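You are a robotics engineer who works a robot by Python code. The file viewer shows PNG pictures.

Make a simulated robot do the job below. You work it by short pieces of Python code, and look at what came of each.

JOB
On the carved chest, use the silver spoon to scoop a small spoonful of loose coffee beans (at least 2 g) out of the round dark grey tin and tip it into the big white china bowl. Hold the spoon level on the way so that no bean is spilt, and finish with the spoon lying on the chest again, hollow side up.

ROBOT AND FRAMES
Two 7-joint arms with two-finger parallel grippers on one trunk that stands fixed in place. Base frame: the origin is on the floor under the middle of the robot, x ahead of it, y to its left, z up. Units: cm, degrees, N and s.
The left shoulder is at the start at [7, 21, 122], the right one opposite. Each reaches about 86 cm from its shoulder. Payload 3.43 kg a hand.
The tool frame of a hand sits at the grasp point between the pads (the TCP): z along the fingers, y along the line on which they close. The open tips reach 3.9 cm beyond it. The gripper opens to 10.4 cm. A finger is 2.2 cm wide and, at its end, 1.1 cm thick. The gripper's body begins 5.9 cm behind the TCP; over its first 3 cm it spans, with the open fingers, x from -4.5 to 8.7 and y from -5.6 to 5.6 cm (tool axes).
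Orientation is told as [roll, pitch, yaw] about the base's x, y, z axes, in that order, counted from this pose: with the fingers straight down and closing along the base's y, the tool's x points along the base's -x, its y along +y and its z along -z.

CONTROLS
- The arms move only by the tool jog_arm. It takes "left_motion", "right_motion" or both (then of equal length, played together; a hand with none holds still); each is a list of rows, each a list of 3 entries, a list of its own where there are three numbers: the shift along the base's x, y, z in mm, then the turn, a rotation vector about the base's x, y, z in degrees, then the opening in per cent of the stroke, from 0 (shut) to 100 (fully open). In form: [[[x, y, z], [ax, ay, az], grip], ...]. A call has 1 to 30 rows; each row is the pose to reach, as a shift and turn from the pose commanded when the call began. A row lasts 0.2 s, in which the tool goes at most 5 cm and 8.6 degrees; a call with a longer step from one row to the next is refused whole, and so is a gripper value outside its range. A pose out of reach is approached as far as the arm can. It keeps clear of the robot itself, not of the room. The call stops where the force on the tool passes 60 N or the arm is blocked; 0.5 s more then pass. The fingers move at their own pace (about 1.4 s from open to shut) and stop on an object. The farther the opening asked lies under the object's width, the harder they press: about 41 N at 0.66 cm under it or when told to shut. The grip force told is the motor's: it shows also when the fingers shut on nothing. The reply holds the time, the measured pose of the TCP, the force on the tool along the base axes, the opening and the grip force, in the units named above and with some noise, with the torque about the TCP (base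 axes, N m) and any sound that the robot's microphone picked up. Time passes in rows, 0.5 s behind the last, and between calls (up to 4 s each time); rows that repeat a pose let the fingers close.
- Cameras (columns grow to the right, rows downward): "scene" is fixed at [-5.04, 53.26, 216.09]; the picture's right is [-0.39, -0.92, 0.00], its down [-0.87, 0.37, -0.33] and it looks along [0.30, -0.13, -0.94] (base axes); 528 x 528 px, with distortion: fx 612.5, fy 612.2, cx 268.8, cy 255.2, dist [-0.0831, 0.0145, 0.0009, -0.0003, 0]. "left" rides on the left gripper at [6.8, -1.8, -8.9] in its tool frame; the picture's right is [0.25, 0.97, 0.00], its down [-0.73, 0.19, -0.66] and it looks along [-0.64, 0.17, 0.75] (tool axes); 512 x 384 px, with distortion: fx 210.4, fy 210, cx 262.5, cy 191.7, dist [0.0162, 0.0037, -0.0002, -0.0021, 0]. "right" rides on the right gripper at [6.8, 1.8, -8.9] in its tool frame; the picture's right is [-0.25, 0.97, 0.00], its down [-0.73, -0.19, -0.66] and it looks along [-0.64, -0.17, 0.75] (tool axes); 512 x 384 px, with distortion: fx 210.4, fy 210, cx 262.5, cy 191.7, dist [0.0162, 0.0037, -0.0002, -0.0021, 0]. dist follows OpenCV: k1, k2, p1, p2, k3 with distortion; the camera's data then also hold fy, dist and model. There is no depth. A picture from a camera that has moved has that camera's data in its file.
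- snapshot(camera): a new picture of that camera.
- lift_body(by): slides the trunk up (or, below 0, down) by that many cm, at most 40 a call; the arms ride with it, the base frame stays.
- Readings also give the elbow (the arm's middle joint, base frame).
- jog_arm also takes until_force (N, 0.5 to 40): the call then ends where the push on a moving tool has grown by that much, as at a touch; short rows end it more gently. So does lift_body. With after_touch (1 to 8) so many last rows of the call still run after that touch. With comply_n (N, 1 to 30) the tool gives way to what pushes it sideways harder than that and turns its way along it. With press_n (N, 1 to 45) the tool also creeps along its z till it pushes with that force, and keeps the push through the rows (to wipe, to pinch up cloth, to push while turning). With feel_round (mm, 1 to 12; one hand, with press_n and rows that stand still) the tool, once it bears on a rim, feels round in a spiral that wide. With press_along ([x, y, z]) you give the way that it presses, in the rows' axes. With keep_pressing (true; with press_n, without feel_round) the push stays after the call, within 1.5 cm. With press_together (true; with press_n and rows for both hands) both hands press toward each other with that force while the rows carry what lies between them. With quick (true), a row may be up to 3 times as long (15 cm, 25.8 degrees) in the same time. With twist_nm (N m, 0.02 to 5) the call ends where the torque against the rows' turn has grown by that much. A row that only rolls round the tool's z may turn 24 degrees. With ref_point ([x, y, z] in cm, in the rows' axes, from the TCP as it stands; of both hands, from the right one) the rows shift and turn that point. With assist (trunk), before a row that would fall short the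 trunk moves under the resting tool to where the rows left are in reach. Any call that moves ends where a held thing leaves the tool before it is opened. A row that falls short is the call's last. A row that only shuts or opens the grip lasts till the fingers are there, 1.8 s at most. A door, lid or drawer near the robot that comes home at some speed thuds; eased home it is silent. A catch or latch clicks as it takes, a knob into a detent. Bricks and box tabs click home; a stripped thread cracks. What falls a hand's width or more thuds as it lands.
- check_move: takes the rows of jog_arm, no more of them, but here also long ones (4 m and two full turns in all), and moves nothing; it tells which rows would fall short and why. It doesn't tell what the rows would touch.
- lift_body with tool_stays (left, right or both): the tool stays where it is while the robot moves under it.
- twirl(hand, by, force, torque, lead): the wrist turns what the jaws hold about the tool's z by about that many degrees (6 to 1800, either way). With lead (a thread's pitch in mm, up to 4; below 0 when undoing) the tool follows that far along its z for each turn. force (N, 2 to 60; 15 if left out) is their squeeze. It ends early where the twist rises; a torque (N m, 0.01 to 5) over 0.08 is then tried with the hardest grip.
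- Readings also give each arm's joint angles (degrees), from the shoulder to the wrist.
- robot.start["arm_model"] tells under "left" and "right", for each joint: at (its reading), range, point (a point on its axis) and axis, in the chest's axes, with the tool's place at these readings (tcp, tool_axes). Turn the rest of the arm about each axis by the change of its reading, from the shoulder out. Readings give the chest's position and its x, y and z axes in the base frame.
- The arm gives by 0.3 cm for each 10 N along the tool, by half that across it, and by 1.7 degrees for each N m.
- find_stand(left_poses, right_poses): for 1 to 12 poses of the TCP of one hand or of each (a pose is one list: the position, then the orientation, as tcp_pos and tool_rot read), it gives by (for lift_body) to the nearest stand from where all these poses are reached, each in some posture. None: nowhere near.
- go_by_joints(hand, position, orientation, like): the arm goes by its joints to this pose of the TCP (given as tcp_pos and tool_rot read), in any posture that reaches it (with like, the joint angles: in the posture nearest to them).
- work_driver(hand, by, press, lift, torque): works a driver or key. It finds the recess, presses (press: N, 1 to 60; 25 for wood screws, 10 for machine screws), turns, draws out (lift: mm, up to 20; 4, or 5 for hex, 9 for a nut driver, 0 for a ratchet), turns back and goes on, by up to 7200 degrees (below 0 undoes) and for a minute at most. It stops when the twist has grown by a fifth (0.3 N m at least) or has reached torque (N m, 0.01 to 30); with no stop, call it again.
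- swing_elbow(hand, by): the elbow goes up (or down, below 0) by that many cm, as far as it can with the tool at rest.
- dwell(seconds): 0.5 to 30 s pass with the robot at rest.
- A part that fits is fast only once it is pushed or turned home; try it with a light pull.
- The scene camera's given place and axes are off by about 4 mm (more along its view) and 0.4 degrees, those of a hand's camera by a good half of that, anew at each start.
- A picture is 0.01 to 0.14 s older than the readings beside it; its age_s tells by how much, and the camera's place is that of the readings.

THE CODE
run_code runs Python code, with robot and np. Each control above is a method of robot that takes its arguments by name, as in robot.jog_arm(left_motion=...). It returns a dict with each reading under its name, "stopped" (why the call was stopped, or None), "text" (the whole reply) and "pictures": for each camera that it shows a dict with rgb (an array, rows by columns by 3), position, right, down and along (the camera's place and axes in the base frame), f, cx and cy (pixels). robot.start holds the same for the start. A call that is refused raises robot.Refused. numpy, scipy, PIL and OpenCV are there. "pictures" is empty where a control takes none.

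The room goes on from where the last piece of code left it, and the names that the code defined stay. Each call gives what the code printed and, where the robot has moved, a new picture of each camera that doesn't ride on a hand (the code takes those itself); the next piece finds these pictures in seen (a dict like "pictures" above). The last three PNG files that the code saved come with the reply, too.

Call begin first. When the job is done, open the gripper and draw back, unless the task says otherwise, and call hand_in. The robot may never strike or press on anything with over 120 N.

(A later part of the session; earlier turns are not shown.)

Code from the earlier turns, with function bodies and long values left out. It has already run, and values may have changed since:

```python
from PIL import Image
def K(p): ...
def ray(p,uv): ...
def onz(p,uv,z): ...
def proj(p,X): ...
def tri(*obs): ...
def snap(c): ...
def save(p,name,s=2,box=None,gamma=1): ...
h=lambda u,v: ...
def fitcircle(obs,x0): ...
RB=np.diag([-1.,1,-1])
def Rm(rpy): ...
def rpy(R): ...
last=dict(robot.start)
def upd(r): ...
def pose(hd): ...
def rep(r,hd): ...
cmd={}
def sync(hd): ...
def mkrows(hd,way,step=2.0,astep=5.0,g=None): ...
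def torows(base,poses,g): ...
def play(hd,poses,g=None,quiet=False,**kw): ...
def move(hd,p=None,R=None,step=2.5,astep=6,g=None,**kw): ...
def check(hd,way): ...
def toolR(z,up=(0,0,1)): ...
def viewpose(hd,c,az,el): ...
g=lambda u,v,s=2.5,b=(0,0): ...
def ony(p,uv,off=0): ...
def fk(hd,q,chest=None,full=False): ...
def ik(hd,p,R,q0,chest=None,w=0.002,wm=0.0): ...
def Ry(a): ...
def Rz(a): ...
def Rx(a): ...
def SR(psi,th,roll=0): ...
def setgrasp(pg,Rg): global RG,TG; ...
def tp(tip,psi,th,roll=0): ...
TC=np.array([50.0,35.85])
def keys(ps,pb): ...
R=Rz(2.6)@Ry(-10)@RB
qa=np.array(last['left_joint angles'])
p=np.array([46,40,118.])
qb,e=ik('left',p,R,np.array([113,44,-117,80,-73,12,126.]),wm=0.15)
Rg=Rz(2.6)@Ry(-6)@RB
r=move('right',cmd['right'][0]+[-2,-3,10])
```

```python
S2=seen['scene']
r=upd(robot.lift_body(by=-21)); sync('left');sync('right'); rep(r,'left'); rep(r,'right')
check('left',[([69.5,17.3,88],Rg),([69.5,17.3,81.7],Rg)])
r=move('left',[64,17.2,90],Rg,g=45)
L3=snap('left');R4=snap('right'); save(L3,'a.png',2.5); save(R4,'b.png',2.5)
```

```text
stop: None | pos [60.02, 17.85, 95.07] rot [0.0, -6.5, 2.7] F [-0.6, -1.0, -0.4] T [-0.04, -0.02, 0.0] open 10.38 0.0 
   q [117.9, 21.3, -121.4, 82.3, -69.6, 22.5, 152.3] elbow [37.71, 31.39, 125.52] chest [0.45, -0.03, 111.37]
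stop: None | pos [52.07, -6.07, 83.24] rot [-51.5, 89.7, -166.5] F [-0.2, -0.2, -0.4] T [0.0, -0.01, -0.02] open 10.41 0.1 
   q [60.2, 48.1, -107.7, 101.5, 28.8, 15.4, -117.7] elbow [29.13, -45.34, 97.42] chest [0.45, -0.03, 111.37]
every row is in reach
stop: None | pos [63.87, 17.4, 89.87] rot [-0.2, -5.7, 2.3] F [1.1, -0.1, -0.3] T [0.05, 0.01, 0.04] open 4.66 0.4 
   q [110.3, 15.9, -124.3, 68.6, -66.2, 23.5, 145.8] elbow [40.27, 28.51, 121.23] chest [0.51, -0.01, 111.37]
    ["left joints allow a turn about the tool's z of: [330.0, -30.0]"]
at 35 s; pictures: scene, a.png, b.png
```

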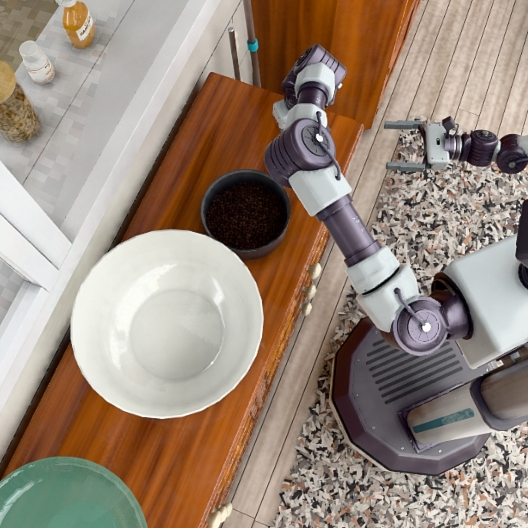

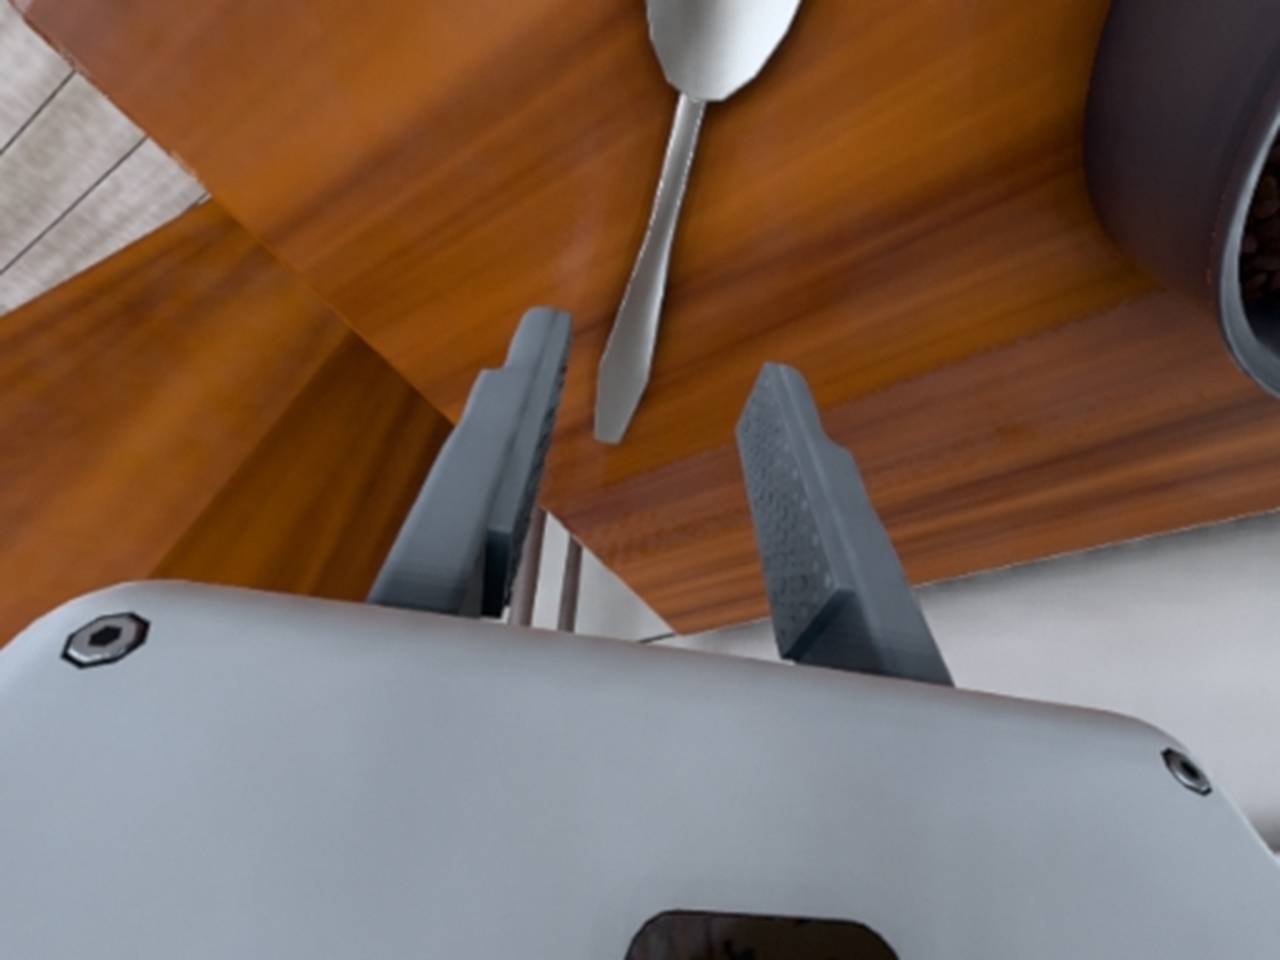

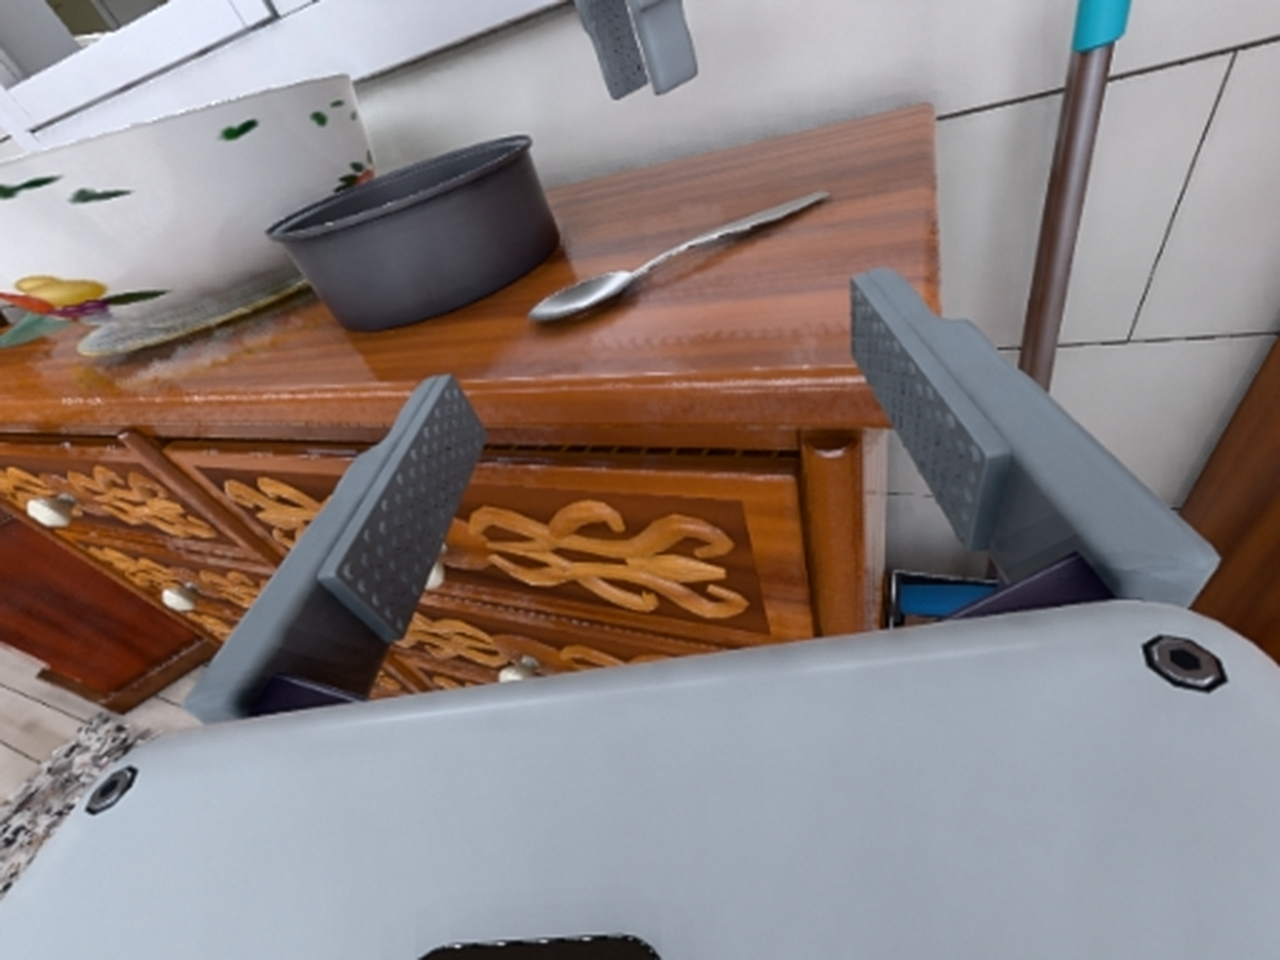

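```python
print('neck',onz(L3,g(693,97),78.9),'wide',onz(L3,g(598,368),78.7),onz(L3,g(649,381),78.7),'end',onz(L3,g(607,442),78.35))
print(tri((L3,g(693,97)),(R4,g(634,273))),tri((L3,g(607,442)),(R4,g(826,193))))
def t2w(hd,v): p,R=pose(hd); return p+np.array(v)@R.T
o=last['left_opening']/2
print((proj(L3,t2w('left',[[1.1,-o,3.9],[-1.1,-o,3.9],[1.1,o,3.9],[-1.1,o,3.9]]))+.5)*2.5)
print((proj(R4,t2w('left',[[1.1,-o,3.9],[-1.1,-o,3.9],[1.1,o,3.9],[-1.1,o,3.9]]))+.5)*2.5)
Rg=Rz(2.6)@Ry(-4)@RB
check('left',[([69.5,17.3,85],Rg),([69.5,17.3,81.7],Rg)])
```

```text
neck [59.72 16.9  78.9 ] wide [70.19 16.19 78.7 ] [70.16 18.52 78.7 ] end [74.72 17.59 78.35]
(array([59.8 , 16.9 , 78.78]), [0.05, 0.05]) (array([74.84, 17.61, 78.21]), [0.01, 0.01])
[[580.85 301.07]
 [568.39 376.27]
 [755.33 344.48]
 [727.47 411.81]]
[[666.53 120.4 ]
 [701.38 100.85]
 [630.12 121.42]
 [661.39 104.11]]
every row is in reach
at 35 s; pictures: scene
```

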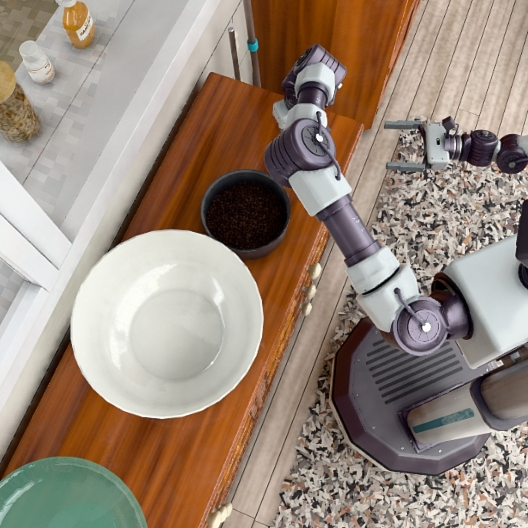

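```python
p,R=pose('left')
for a,b in [((572,315),(660,95)),((768,364),(613,99)),((737,432),(646,83))]:
    X,e=tri((L3,g(*a)),(R4,g(*b))); print((X-p)@R,e)
for z in [3.0,3.4,3.9]:
    print(z,((proj(L3,t2w('left',[[1.0,-5.2,z],[-1.0,-5.2,z],[1.0,5.2,z],[-1.0,5.2,z]]))+.5)*2.5).round().tolist(),((proj(L3,t2w('left',[[1.0,-o,z],[1.0,o,z],[-1.0,o,z]]))+.5)*2.5).round().tolist())
r=move('left',[69.6,17.35,85],Rg,step=1.5)
L4=snap('left');R5=snap('right'); save(L4,'a.png',2.5); save(R5,'b.png',7,(200,10,360,140))
```

```text
[ 1.13 -2.44  2.83] [0.04, 0.04]
[1.42 2.44 2.57] [0.16, 0.16]
[-0.76  2.44  2.65] [0.13, 0.13]
3.0 [[451.0, 290.0], [451.0, 365.0], [861.0, 389.0], [826.0, 448.0]] [[576.0, 320.0], [759.0, 364.0], [732.0, 427.0]]
3.4 [[456.0, 283.0], [456.0, 358.0], [857.0, 381.0], [823.0, 439.0]] [[578.0, 313.0], [757.0, 357.0], [730.0, 419.0]]
3.9 [[462.0, 275.0], [461.0, 349.0], [852.0, 372.0], [819.0, 429.0]] [[580.0, 305.0], [754.0, 348.0], [729.0, 409.0]]
stop: None | pos [69.48, 17.65, 84.82] rot [-0.2, -3.6, 2.6] F [-1.0, 0.2, -0.8] T [-0.03, 0.01, 0.02] open 4.66 0.0 
   q [97.7, -0.2, -140.3, 29.3, -63.4, 44.6, 131.4] elbow [42.3, 19.18, 113.71] chest [0.55, -0.16, 111.26]
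    ["left joints allow a turn about the tool's z of: [310.0, -50.0]"]
at 38 s; pictures: scene, a.png, b.png
```

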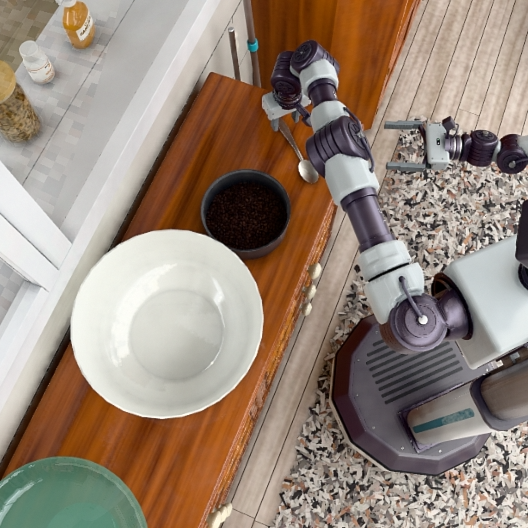

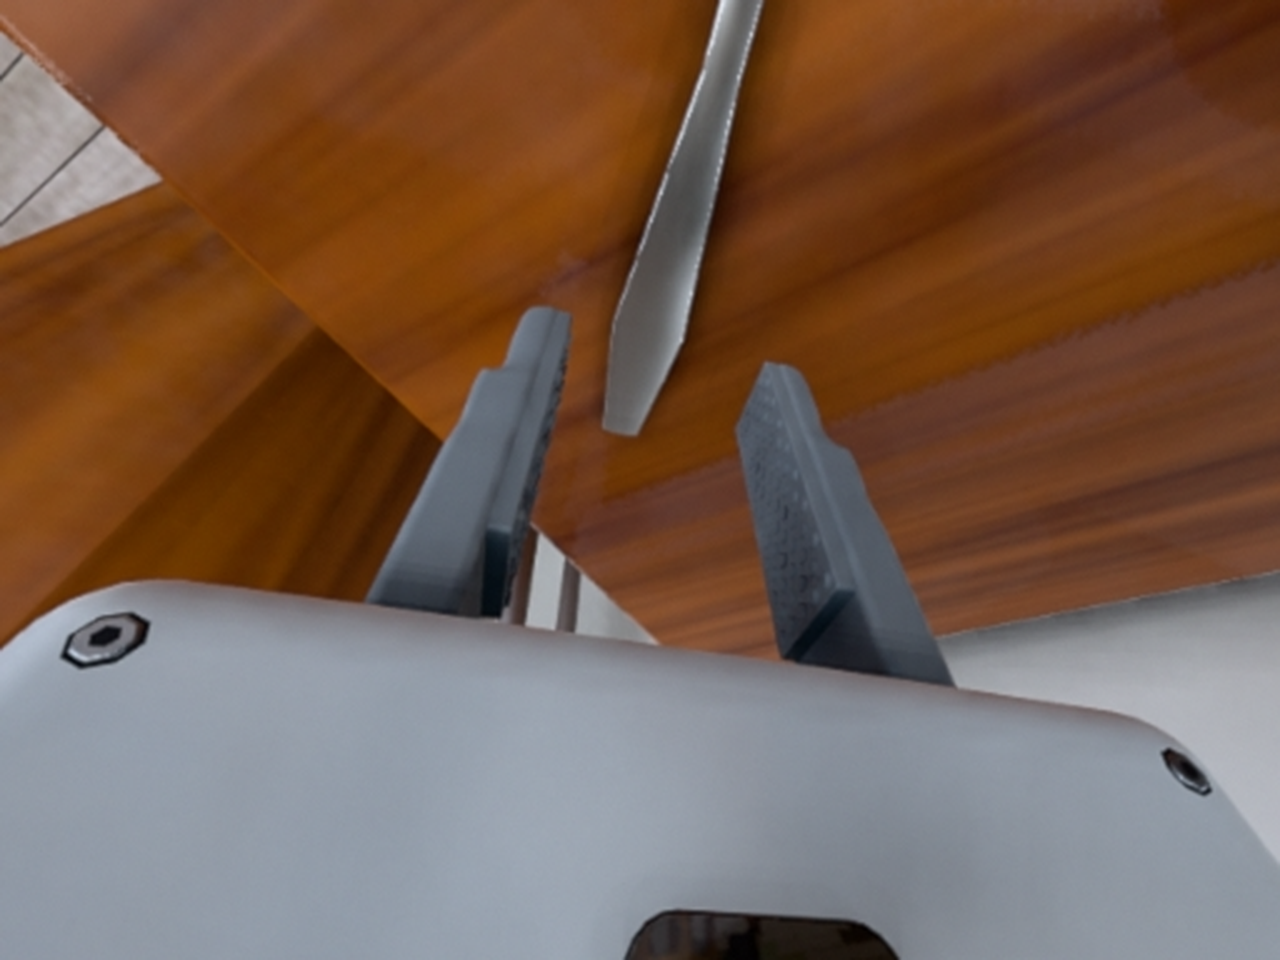

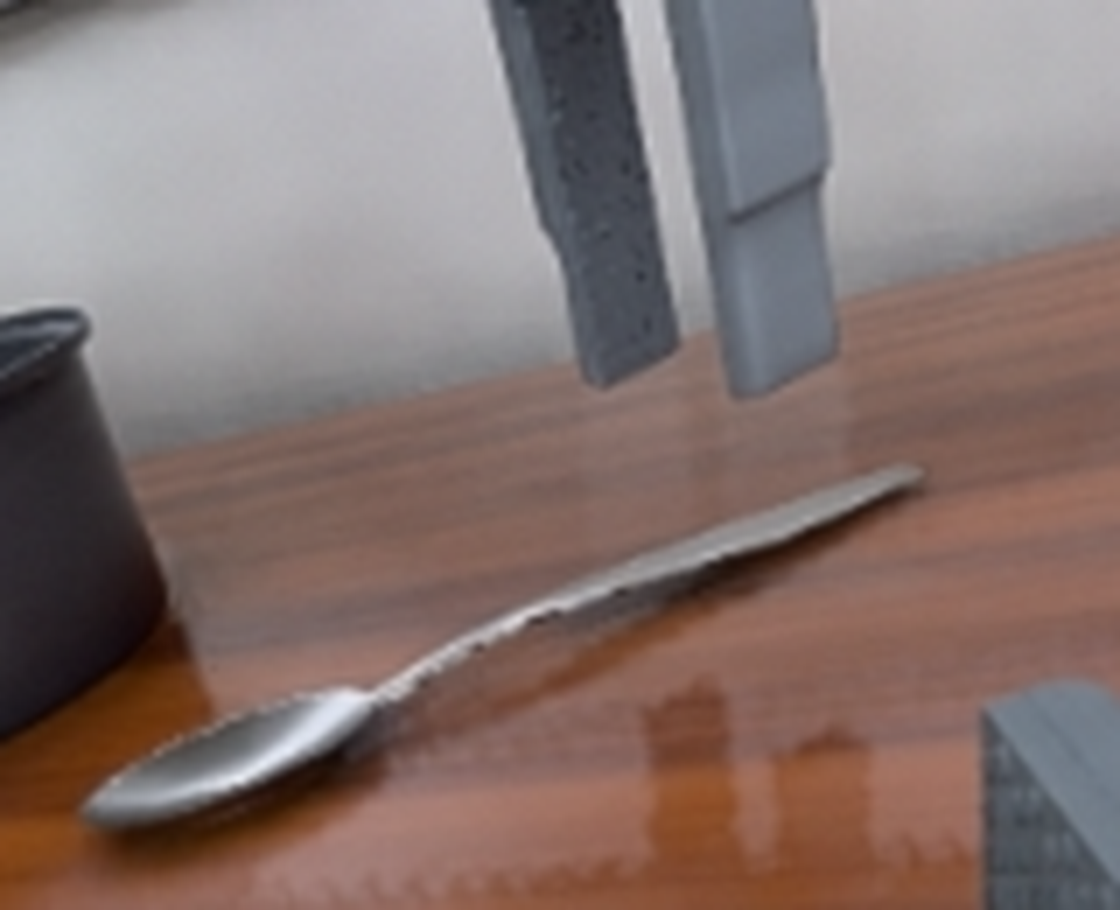

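```python
r=upd(robot.lift_body(by=-3,tool_stays='both')); rep(r,'left'); sync('left'); sync('right')
Rg=Rz(2.7)@Ry(-4.5)@RB
check('left',[([69.8,17.35,83],Rg),([69.8,17.35,80.3],Rg)])
r=move('left',[69.8,17.3,82.5],Rg,step=0.7,g=31)
r=play('left',[cmd['left']]*3)
L5=snap('left');R6=snap('right'); save(L5,'a.png',5,(170,20,350,220)); save(R6,'b.png',7,(200,10,360,140))
p,R=pose('left')
print([(onz(L5,g(*a),78.7)) for a in [(640,360)]])
```

```text
stop: None | pos [69.56, 17.55, 84.89] rot [-0.2, -3.6, 2.6] F [0.3, -1.4, 0.2] T [0.01, -0.05, 0.01] open 4.66 0.1 
   q [100.7, -0.7, -141.9, 29.5, -65.2, 47.8, 130.6] elbow [42.49, 18.74, 112.04] chest [0.48, 0.04, 108.43]
every row is in reach
stop: None | pos [69.72, 17.18, 82.45] rot [0.1, -4.4, 2.5] F [0.2, -0.2, 0.4] T [-0.02, -0.02, -0.01] open 3.24 0.1 
   q [98.0, -0.5, -138.9, 29.0, -64.5, 43.2, 130.8] elbow [42.33, 18.53, 110.48] chest [0.48, 0.06, 108.44]
    ["left joints allow a turn about the tool's z of: [310.0, -50.0]"]
stop: None | pos [69.71, 17.17, 82.47] rot [0.1, -4.4, 2.5] F [0.3, -0.9, 0.6] T [0.02, 0.01, 0.0] open 3.24 0.1 
   q [98.0, -0.5, -138.9, 29.1, -64.5, 43.2, 130.8] elbow [42.33, 18.53, 110.48] chest [0.47, 0.05, 108.44]
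    ["left joints allow a turn about the tool's z of: [310.0, -50.0]"]
[array([69.98, 16.59, 78.7 ])]
at 41 s; pictures: scene, a.png, b.png
```

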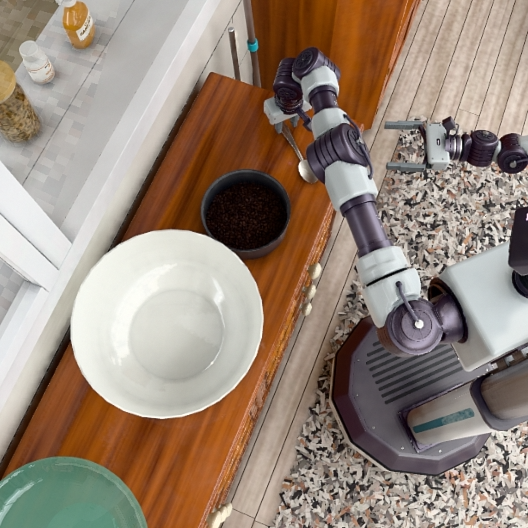

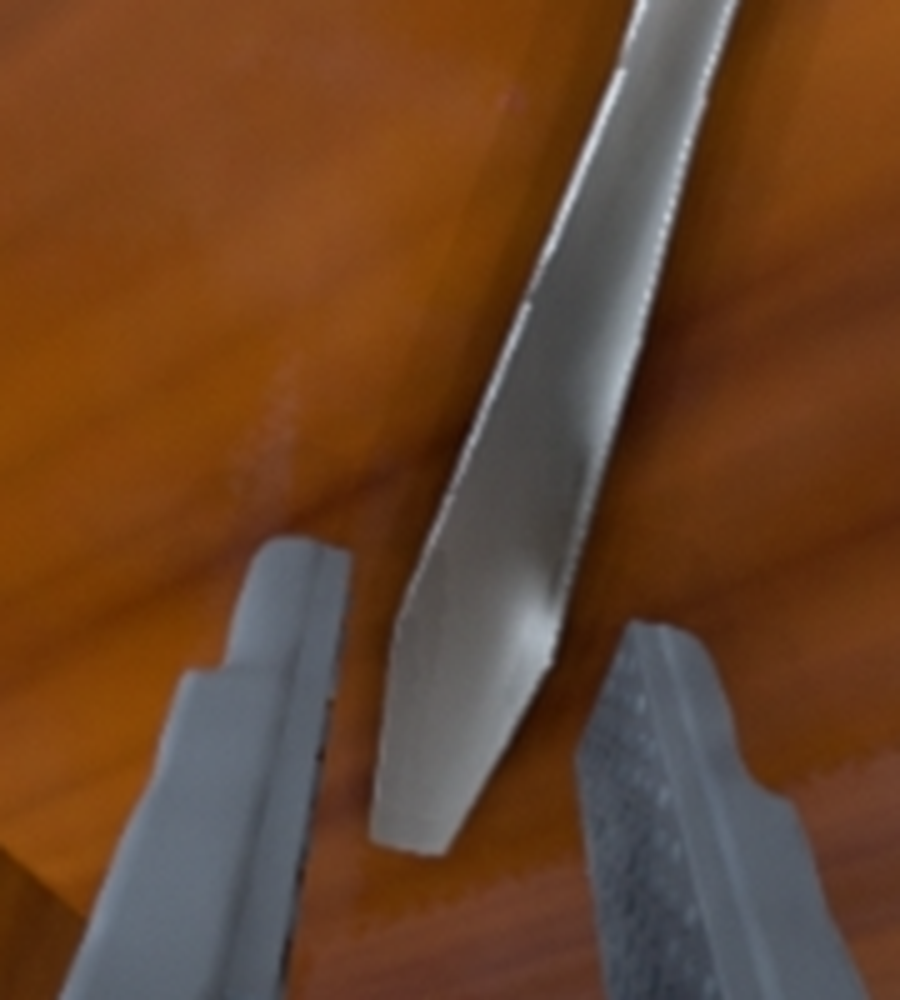

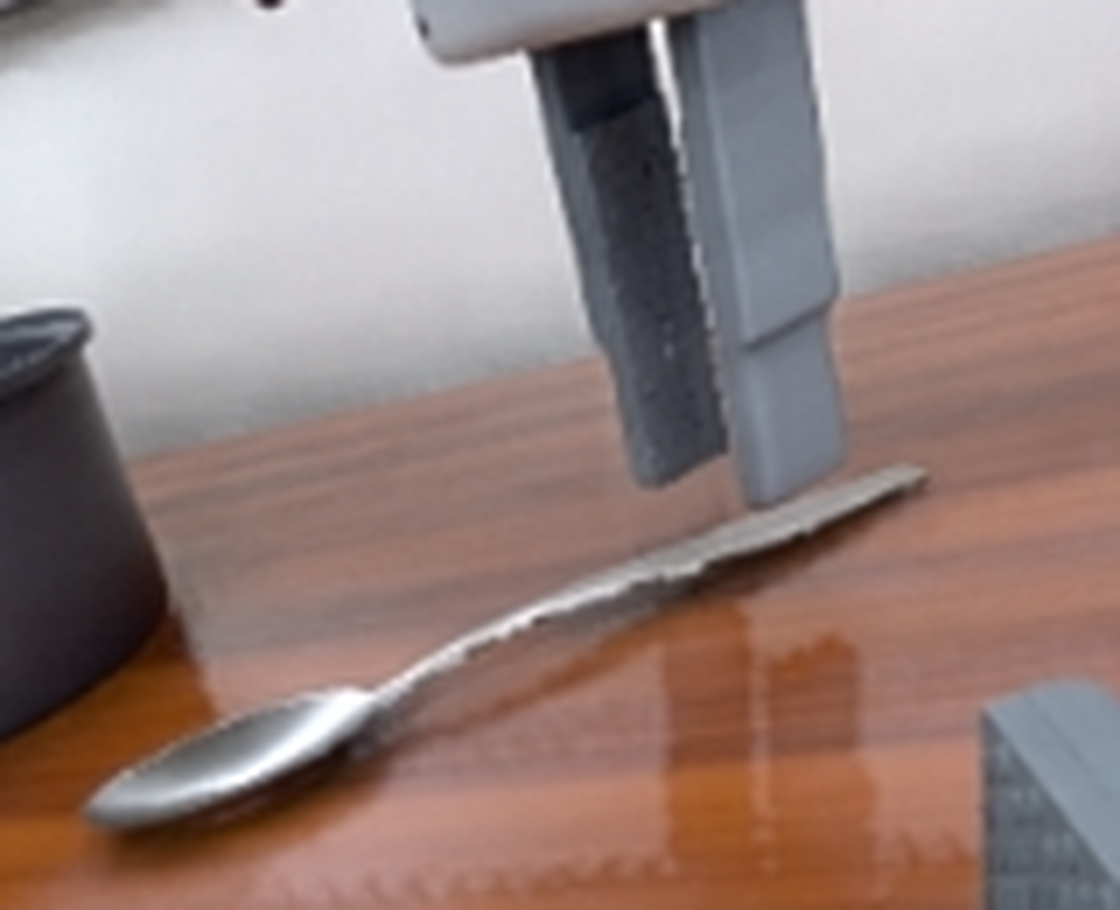

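```python
G=lambda u,v:g(u,v,5,(170,20))
print('vertex',onz(L5,G(397,622),78.6),onz(L5,G(553,660),78.6))
print('tips',onz(L5,G(352,552),79.7),onz(L5,G(630,622),79.7),onz(L5,G(577,757),79.85))
r=move('left',[69.85,17.42,81.7],Rg,step=0.4)
r=move('left',[69.85,17.42,80.0],Rg,step=0.12,until_force=3)
L6=snap('left');R7=snap('right'); save(L6,'a.png',5,(170,20,350,220)); save(R7,'b.png',7,(200,10,360,140))
```

```text
vertex [70.21 16.19 78.6 ] [70.13 18.39 78.6 ]
tips [68.75 15.34 79.7 ] [68.62 18.78 79.7 ] [70.7  18.9  79.85]
stop: None | pos [69.75, 17.42, 81.65] rot [0.1, -4.5, 2.5] F [-0.4, 0.0, -0.4] T [0.01, 0.01, 0.01] open 3.24 0.1 
   q [97.1, -0.5, -139.3, 28.4, -63.7, 43.3, 130.9] elbow [42.48, 18.61, 110.14] chest [0.48, 0.04, 108.44]
    ["left joints allow a turn about the tool's z of: [310.0, -50.0]"]
!! stopped/short 0.8
stop: stopped in row 11 (left hand): the force on the tool changed by as much as was asked; the commanded pose now lies on the row's line, as far along as the tool got | pos [69.99, 17.36, 80.79] rot [0.1, -4.5, 2.5] F [0.5, 0.2, -0.2] T [0.05, 0.0, -0.02] open 3.24 0.0 
   q [95.9, -1.0, -140.3, 27.1, -62.6, 43.9, 131.3] elbow [42.74, 18.55, 109.26] chest [0.47, 0.05, 108.44]
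    ["left joints allow a turn about the tool's z of: [310.0, -50.0]", "stopped in row 11 (left hand): the force on the tool changed by as much as was asked; the commanded pose now lies on the row's line, as far along as the tool got"]
at 44 s; pictures: scene, a.png, b.png
```

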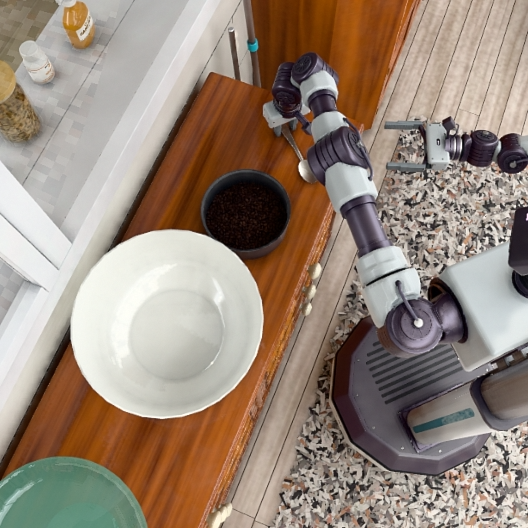

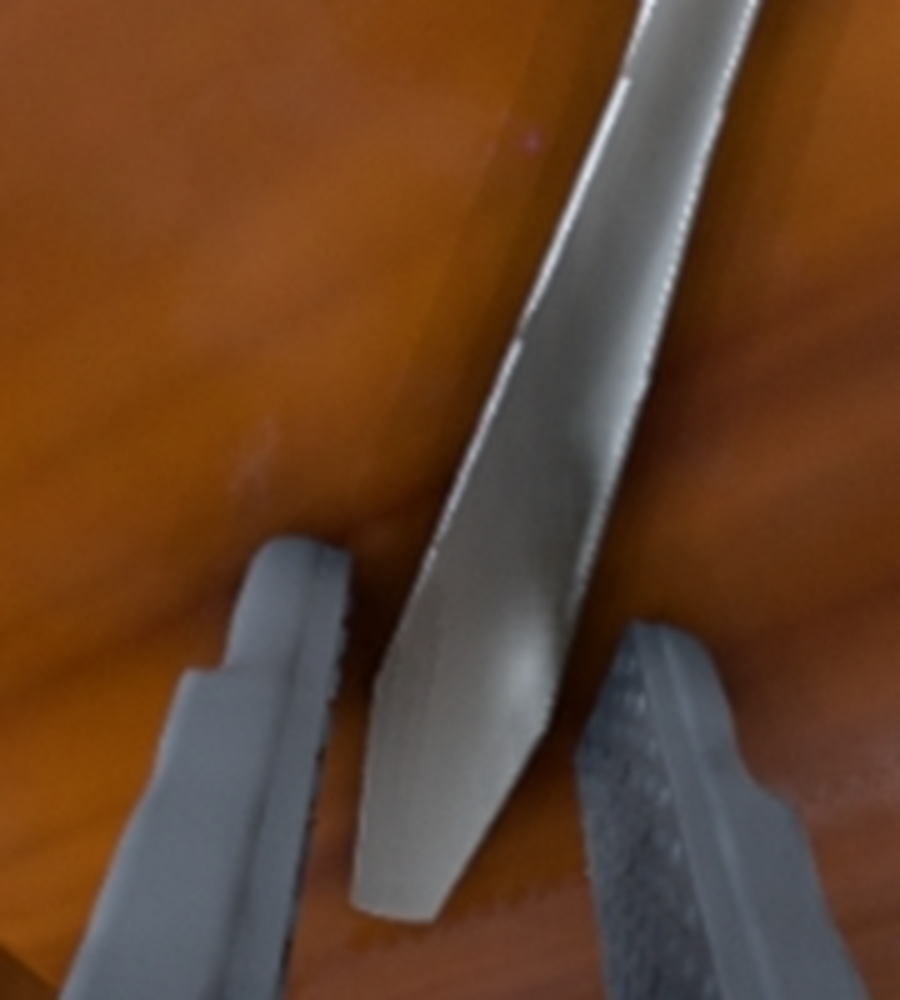

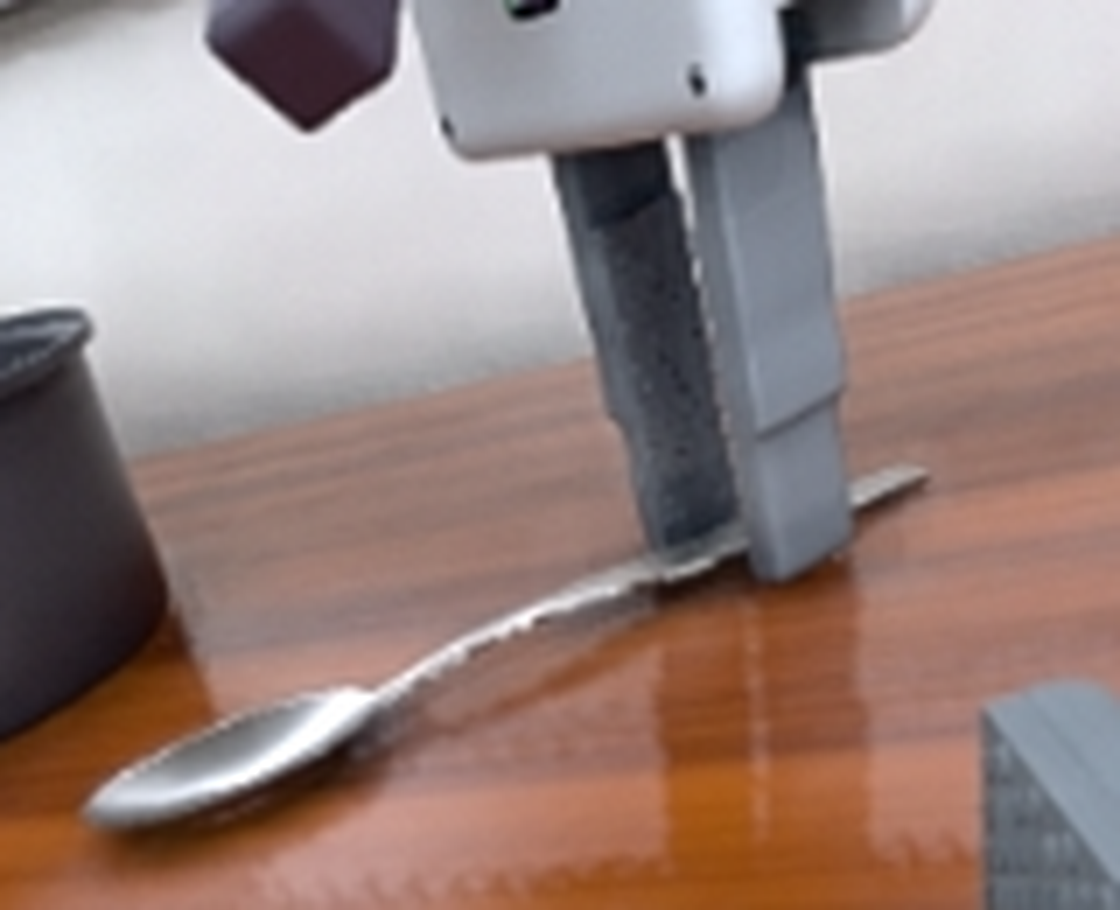

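```python
p,R=cmd['left']
r=play('left',[(p+[0,0,-.05],R),(p+[0,0,-.1],R),(p+[0,0,-.12],R)],g=25)
r=play('left',[cmd['left']]*5,g=0)
L7=snap('left');R8=snap('right'); save(L7,'a.png',5,(170,20,350,220)); save(R8,'b.png',7,(200,10,360,140))
```

```text
stop: None | pos [69.77, 17.46, 80.82] rot [-0.1, -4.7, 2.5] F [0.9, 0.0, -0.9] T [0.01, 0.01, -0.03] open 2.56 0.0 
   q [96.1, 0.2, -137.0, 28.8, -63.9, 40.6, 130.4] elbow [42.47, 18.91, 109.71] chest [0.47, 0.06, 108.44]
    ["left joints allow a turn about the tool's z of: [310.0, -50.0]"]
stop: None | pos [69.79, 17.33, 80.64] rot [0.0, -4.7, 2.5] F [0.3, 0.5, 1.4] T [0.01, -0.05, -0.03] open 1.98 41.4 
   q [96.0, -0.1, -137.6, 28.5, -63.7, 41.1, 130.5] elbow [42.75, 18.86, 109.56] chest [0.46, 0.06, 108.44]
    ["left joints allow a turn about the tool's z of: [310.0, -50.0]"]
at 47 s; pictures: scene, a.png, b.png
```

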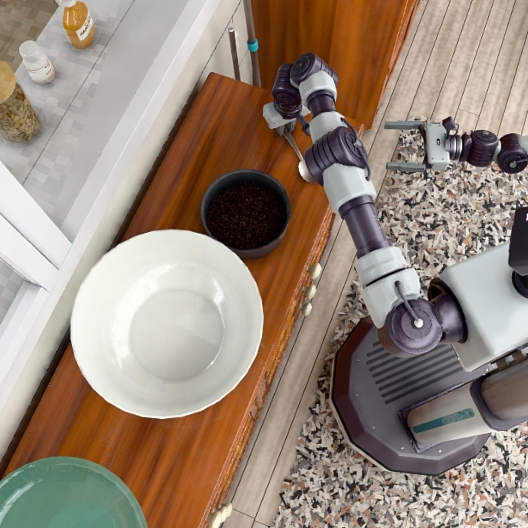

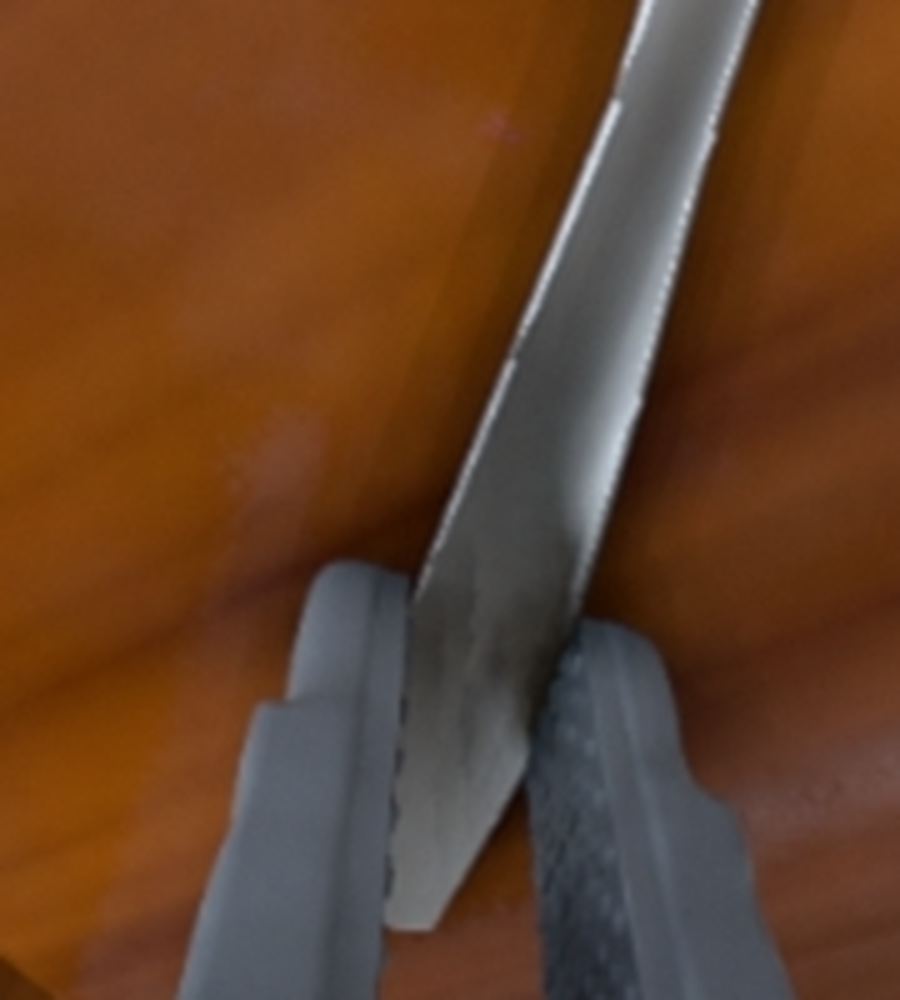

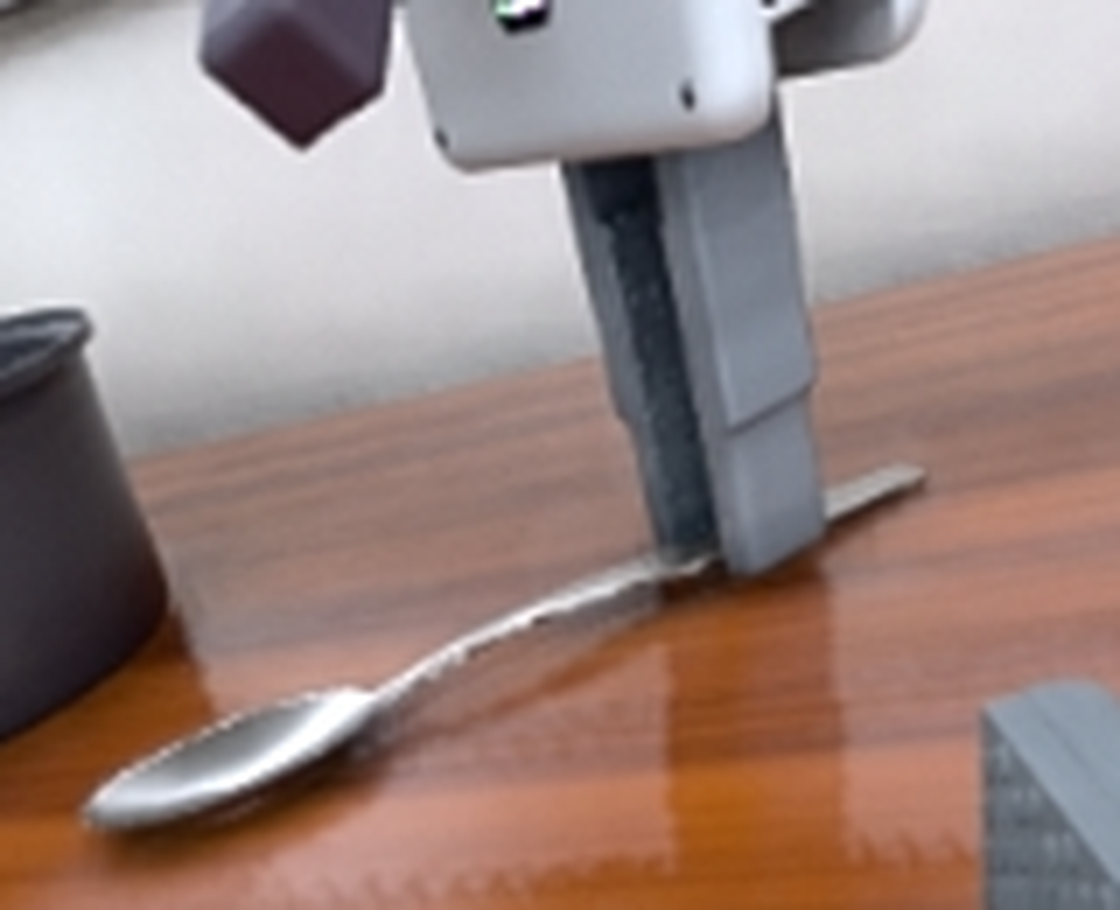

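```python
PG,RGW=pose('left'); setgrasp(PG,RGW); print(TG)
r=move('left',PG+[-0.5,0,3],step=0.4)
L8=snap('left');R9=snap('right')
def spoonpts():
    p,R=pose('left'); S=R@RG.T; tip=p-S@TG
    loc=np.array([[0,0,0],[-7,0,-.55],[-21.95,0,-1.05],[-3.3,2.25,-.27],[-3.3,-2.25,-.27]])
    return tip+loc@S.T
def overlay(p,name,s,box,pts=None,gamma=1):
    from PIL import ImageDraw
    a=p['rgb']
    if gamma!=1: a=(255*(a/255.)**gamma).astype(np.uint8)
    im=Image.fromarray(a).crop(box); im=im.resize((int(im.width*s),int(im.height*s)),Image.LANCZOS); d=ImageDraw.Draw(im)
    for u,v in proj(p,spoonpts() if pts is None else pts):
        x=(u-box[0]+.5)*s;y=(v-box[1]+.5)*s; d.ellipse([x-3,y-3,x+3,y+3],outline=(0,255,0))
    im.save(name)
overlay(R9,'b.png',7,(200,10,360,140)); save(L8,'a.png',5,(170,20,350,220))
```

```text
[-17.01  -0.01   1.24]
stop: None | pos [68.92, 17.32, 83.5] rot [0.0, -4.7, 2.5] F [0.3, -0.3, -0.8] T [0.0, -0.05, -0.02] open 1.98 40.6 
   q [100.1, 2.7, -131.5, 34.3, -68.4, 36.2, 129.4] elbow [42.57, 20.59, 112.33] chest [0.47, 0.06, 108.44]
    ["left joints allow a turn about the tool's z of: [320.0, -50.0]"]
at 49 s; pictures: scene, b.png, a.png
```

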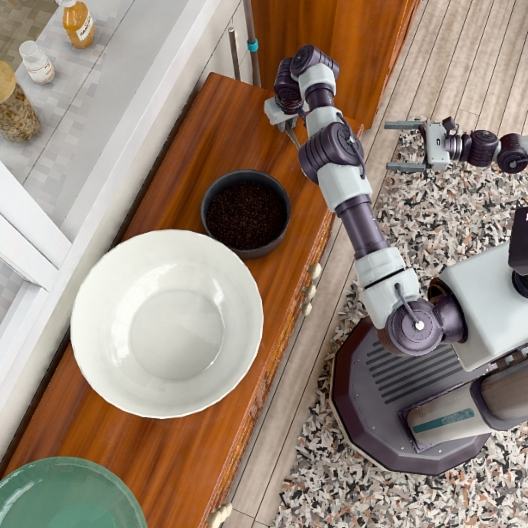

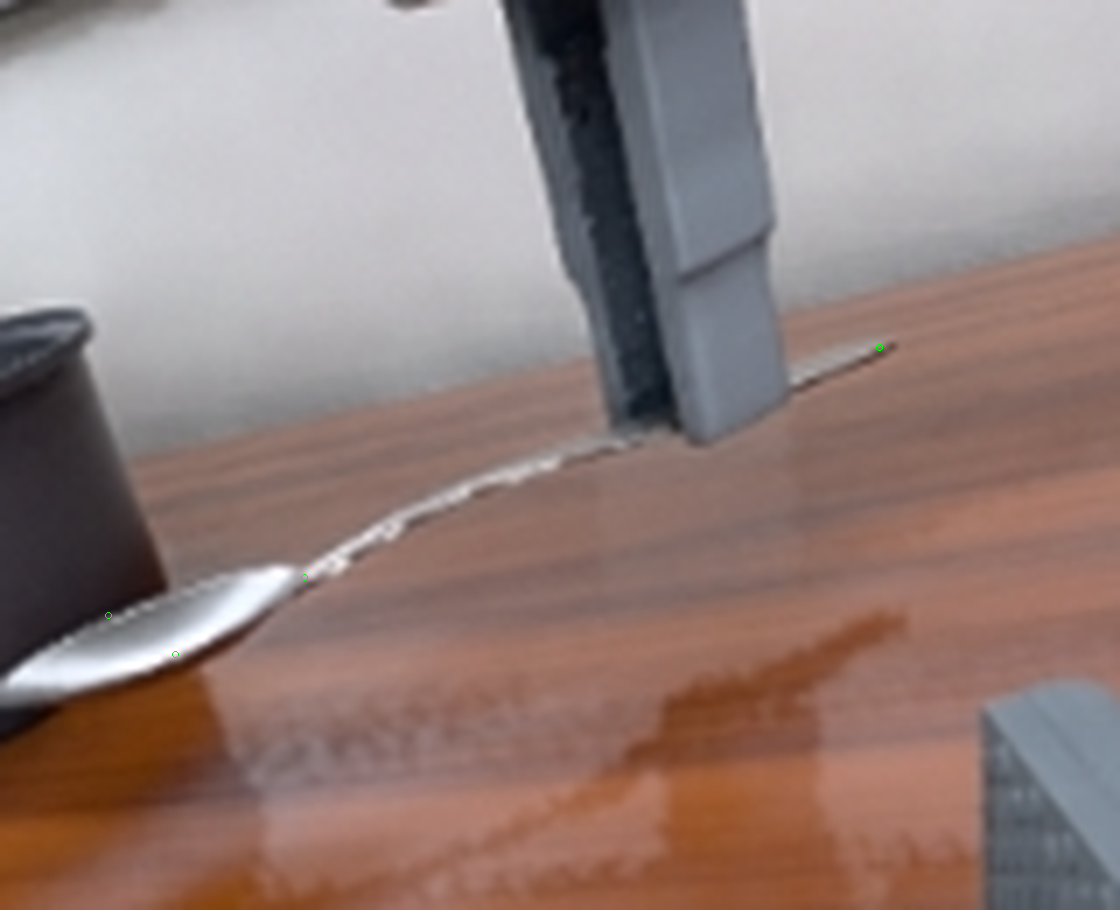

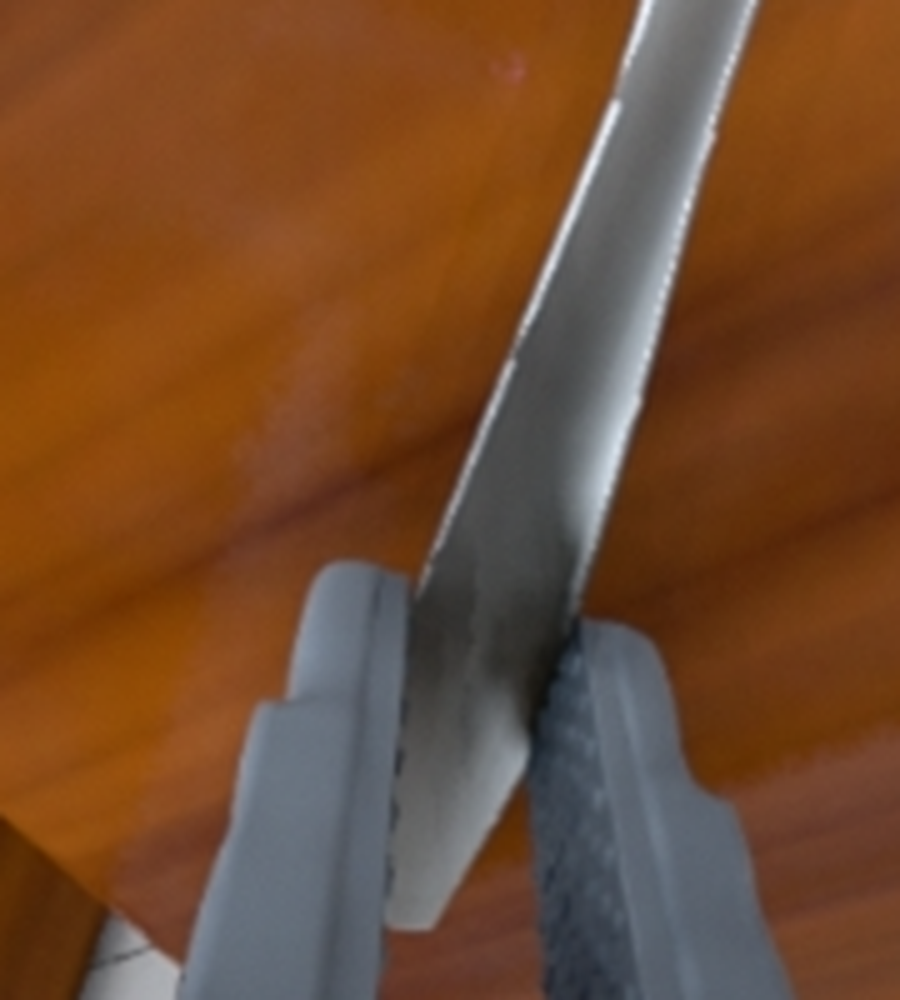

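```python
r=move('left',PG+[-4,0,7],step=1)
r=upd(robot.lift_body(by=23)); sync('left');sync('right'); rep(r,'left')
PS=175
av=np.array([np.cos(np.radians(PS)),np.sin(np.radians(PS))])
w=[tp([*(TC+2*av),98],PS,15),tp([*(TC+0*av),88],PS,45)]
check('left',w)
play('left',mkrows('left',w,2,4))
p,R=viewpose('right',[45,7,106],80,-5); print(p)
check('right',[(p,R)])
```

```text
stop: None | pos [65.46, 17.26, 87.58] rot [-0.1, -4.7, 2.5] F [0.2, -0.1, -1.2] T [0.04, -0.05, 0.01] open 1.98 40.5 
   q [106.7, 12.3, -119.1, 55.0, -74.4, 24.3, 135.7] elbow [41.13, 25.87, 116.69] chest [0.47, 0.07, 108.44]
    ["left joints allow a turn about the tool's z of: [320.0, -40.0]"]
stop: None | pos [65.78, 17.27, 110.58] rot [0.0, -4.7, 2.5] F [-0.6, 0.7, -1.3] T [0.04, -0.07, 0.0] open 1.98 41.1 
   q [106.8, 12.3, -119.4, 55.5, -74.0, 24.5, 136.1] elbow [41.27, 26.01, 139.65] chest [0.59, -0.09, 131.34]
every row is in reach
stop: None | pos [60.96, 34.96, 101.06] rot [0.1, -49.4, -5.0] F [0.8, -0.2, -0.6] T [-0.01, -0.02, 0.0] open 1.98 40.9 
   q [89.7, 63.2, -118.8, 104.5, -14.9, -30.6, 108.2] elbow [25.36, 51.51, 129.94] chest [0.55, 0.12, 131.88]
    ["left joints allow a turn about the tool's z of: [290.0, -70.0]"]
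[44.66 15.46 98.45]
every row is in reach
at 59 s; pictures: scene
```

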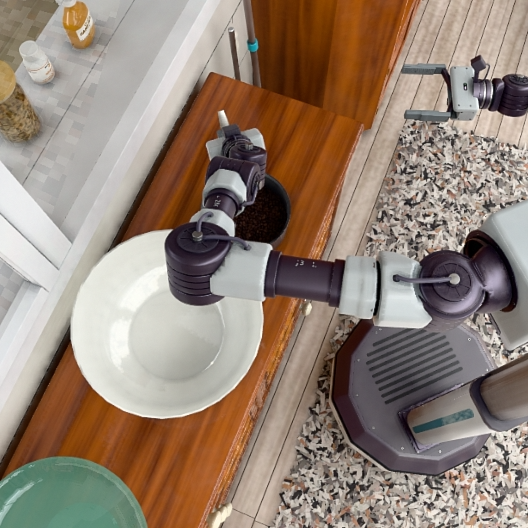

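```python
r=move('right',p,R,step=2)
Ra=snap('right'); overlay(Ra,'a.png',2.5,(0,0,512,384),gamma=.8)
La=snap('left'); save(La,'b.png',2)
```

```text
stop: None | pos [44.72, 15.45, 98.55] rot [-1.1, 85.0, -100.9] F [-0.2, 0.3, 0.3] T [-0.06, 0.01, 0.01] open 10.41 0.1 
   q [58.3, 20.8, -109.5, 94.6, 20.3, 5.5, -122.8] elbow [35.66, -31.13, 112.19] chest [0.52, 0.24, 131.26]
    ["right joints allow a turn about the tool's z of: [340.0, -60.0]"]
at 63 s; pictures: scene, a.png, b.png
```

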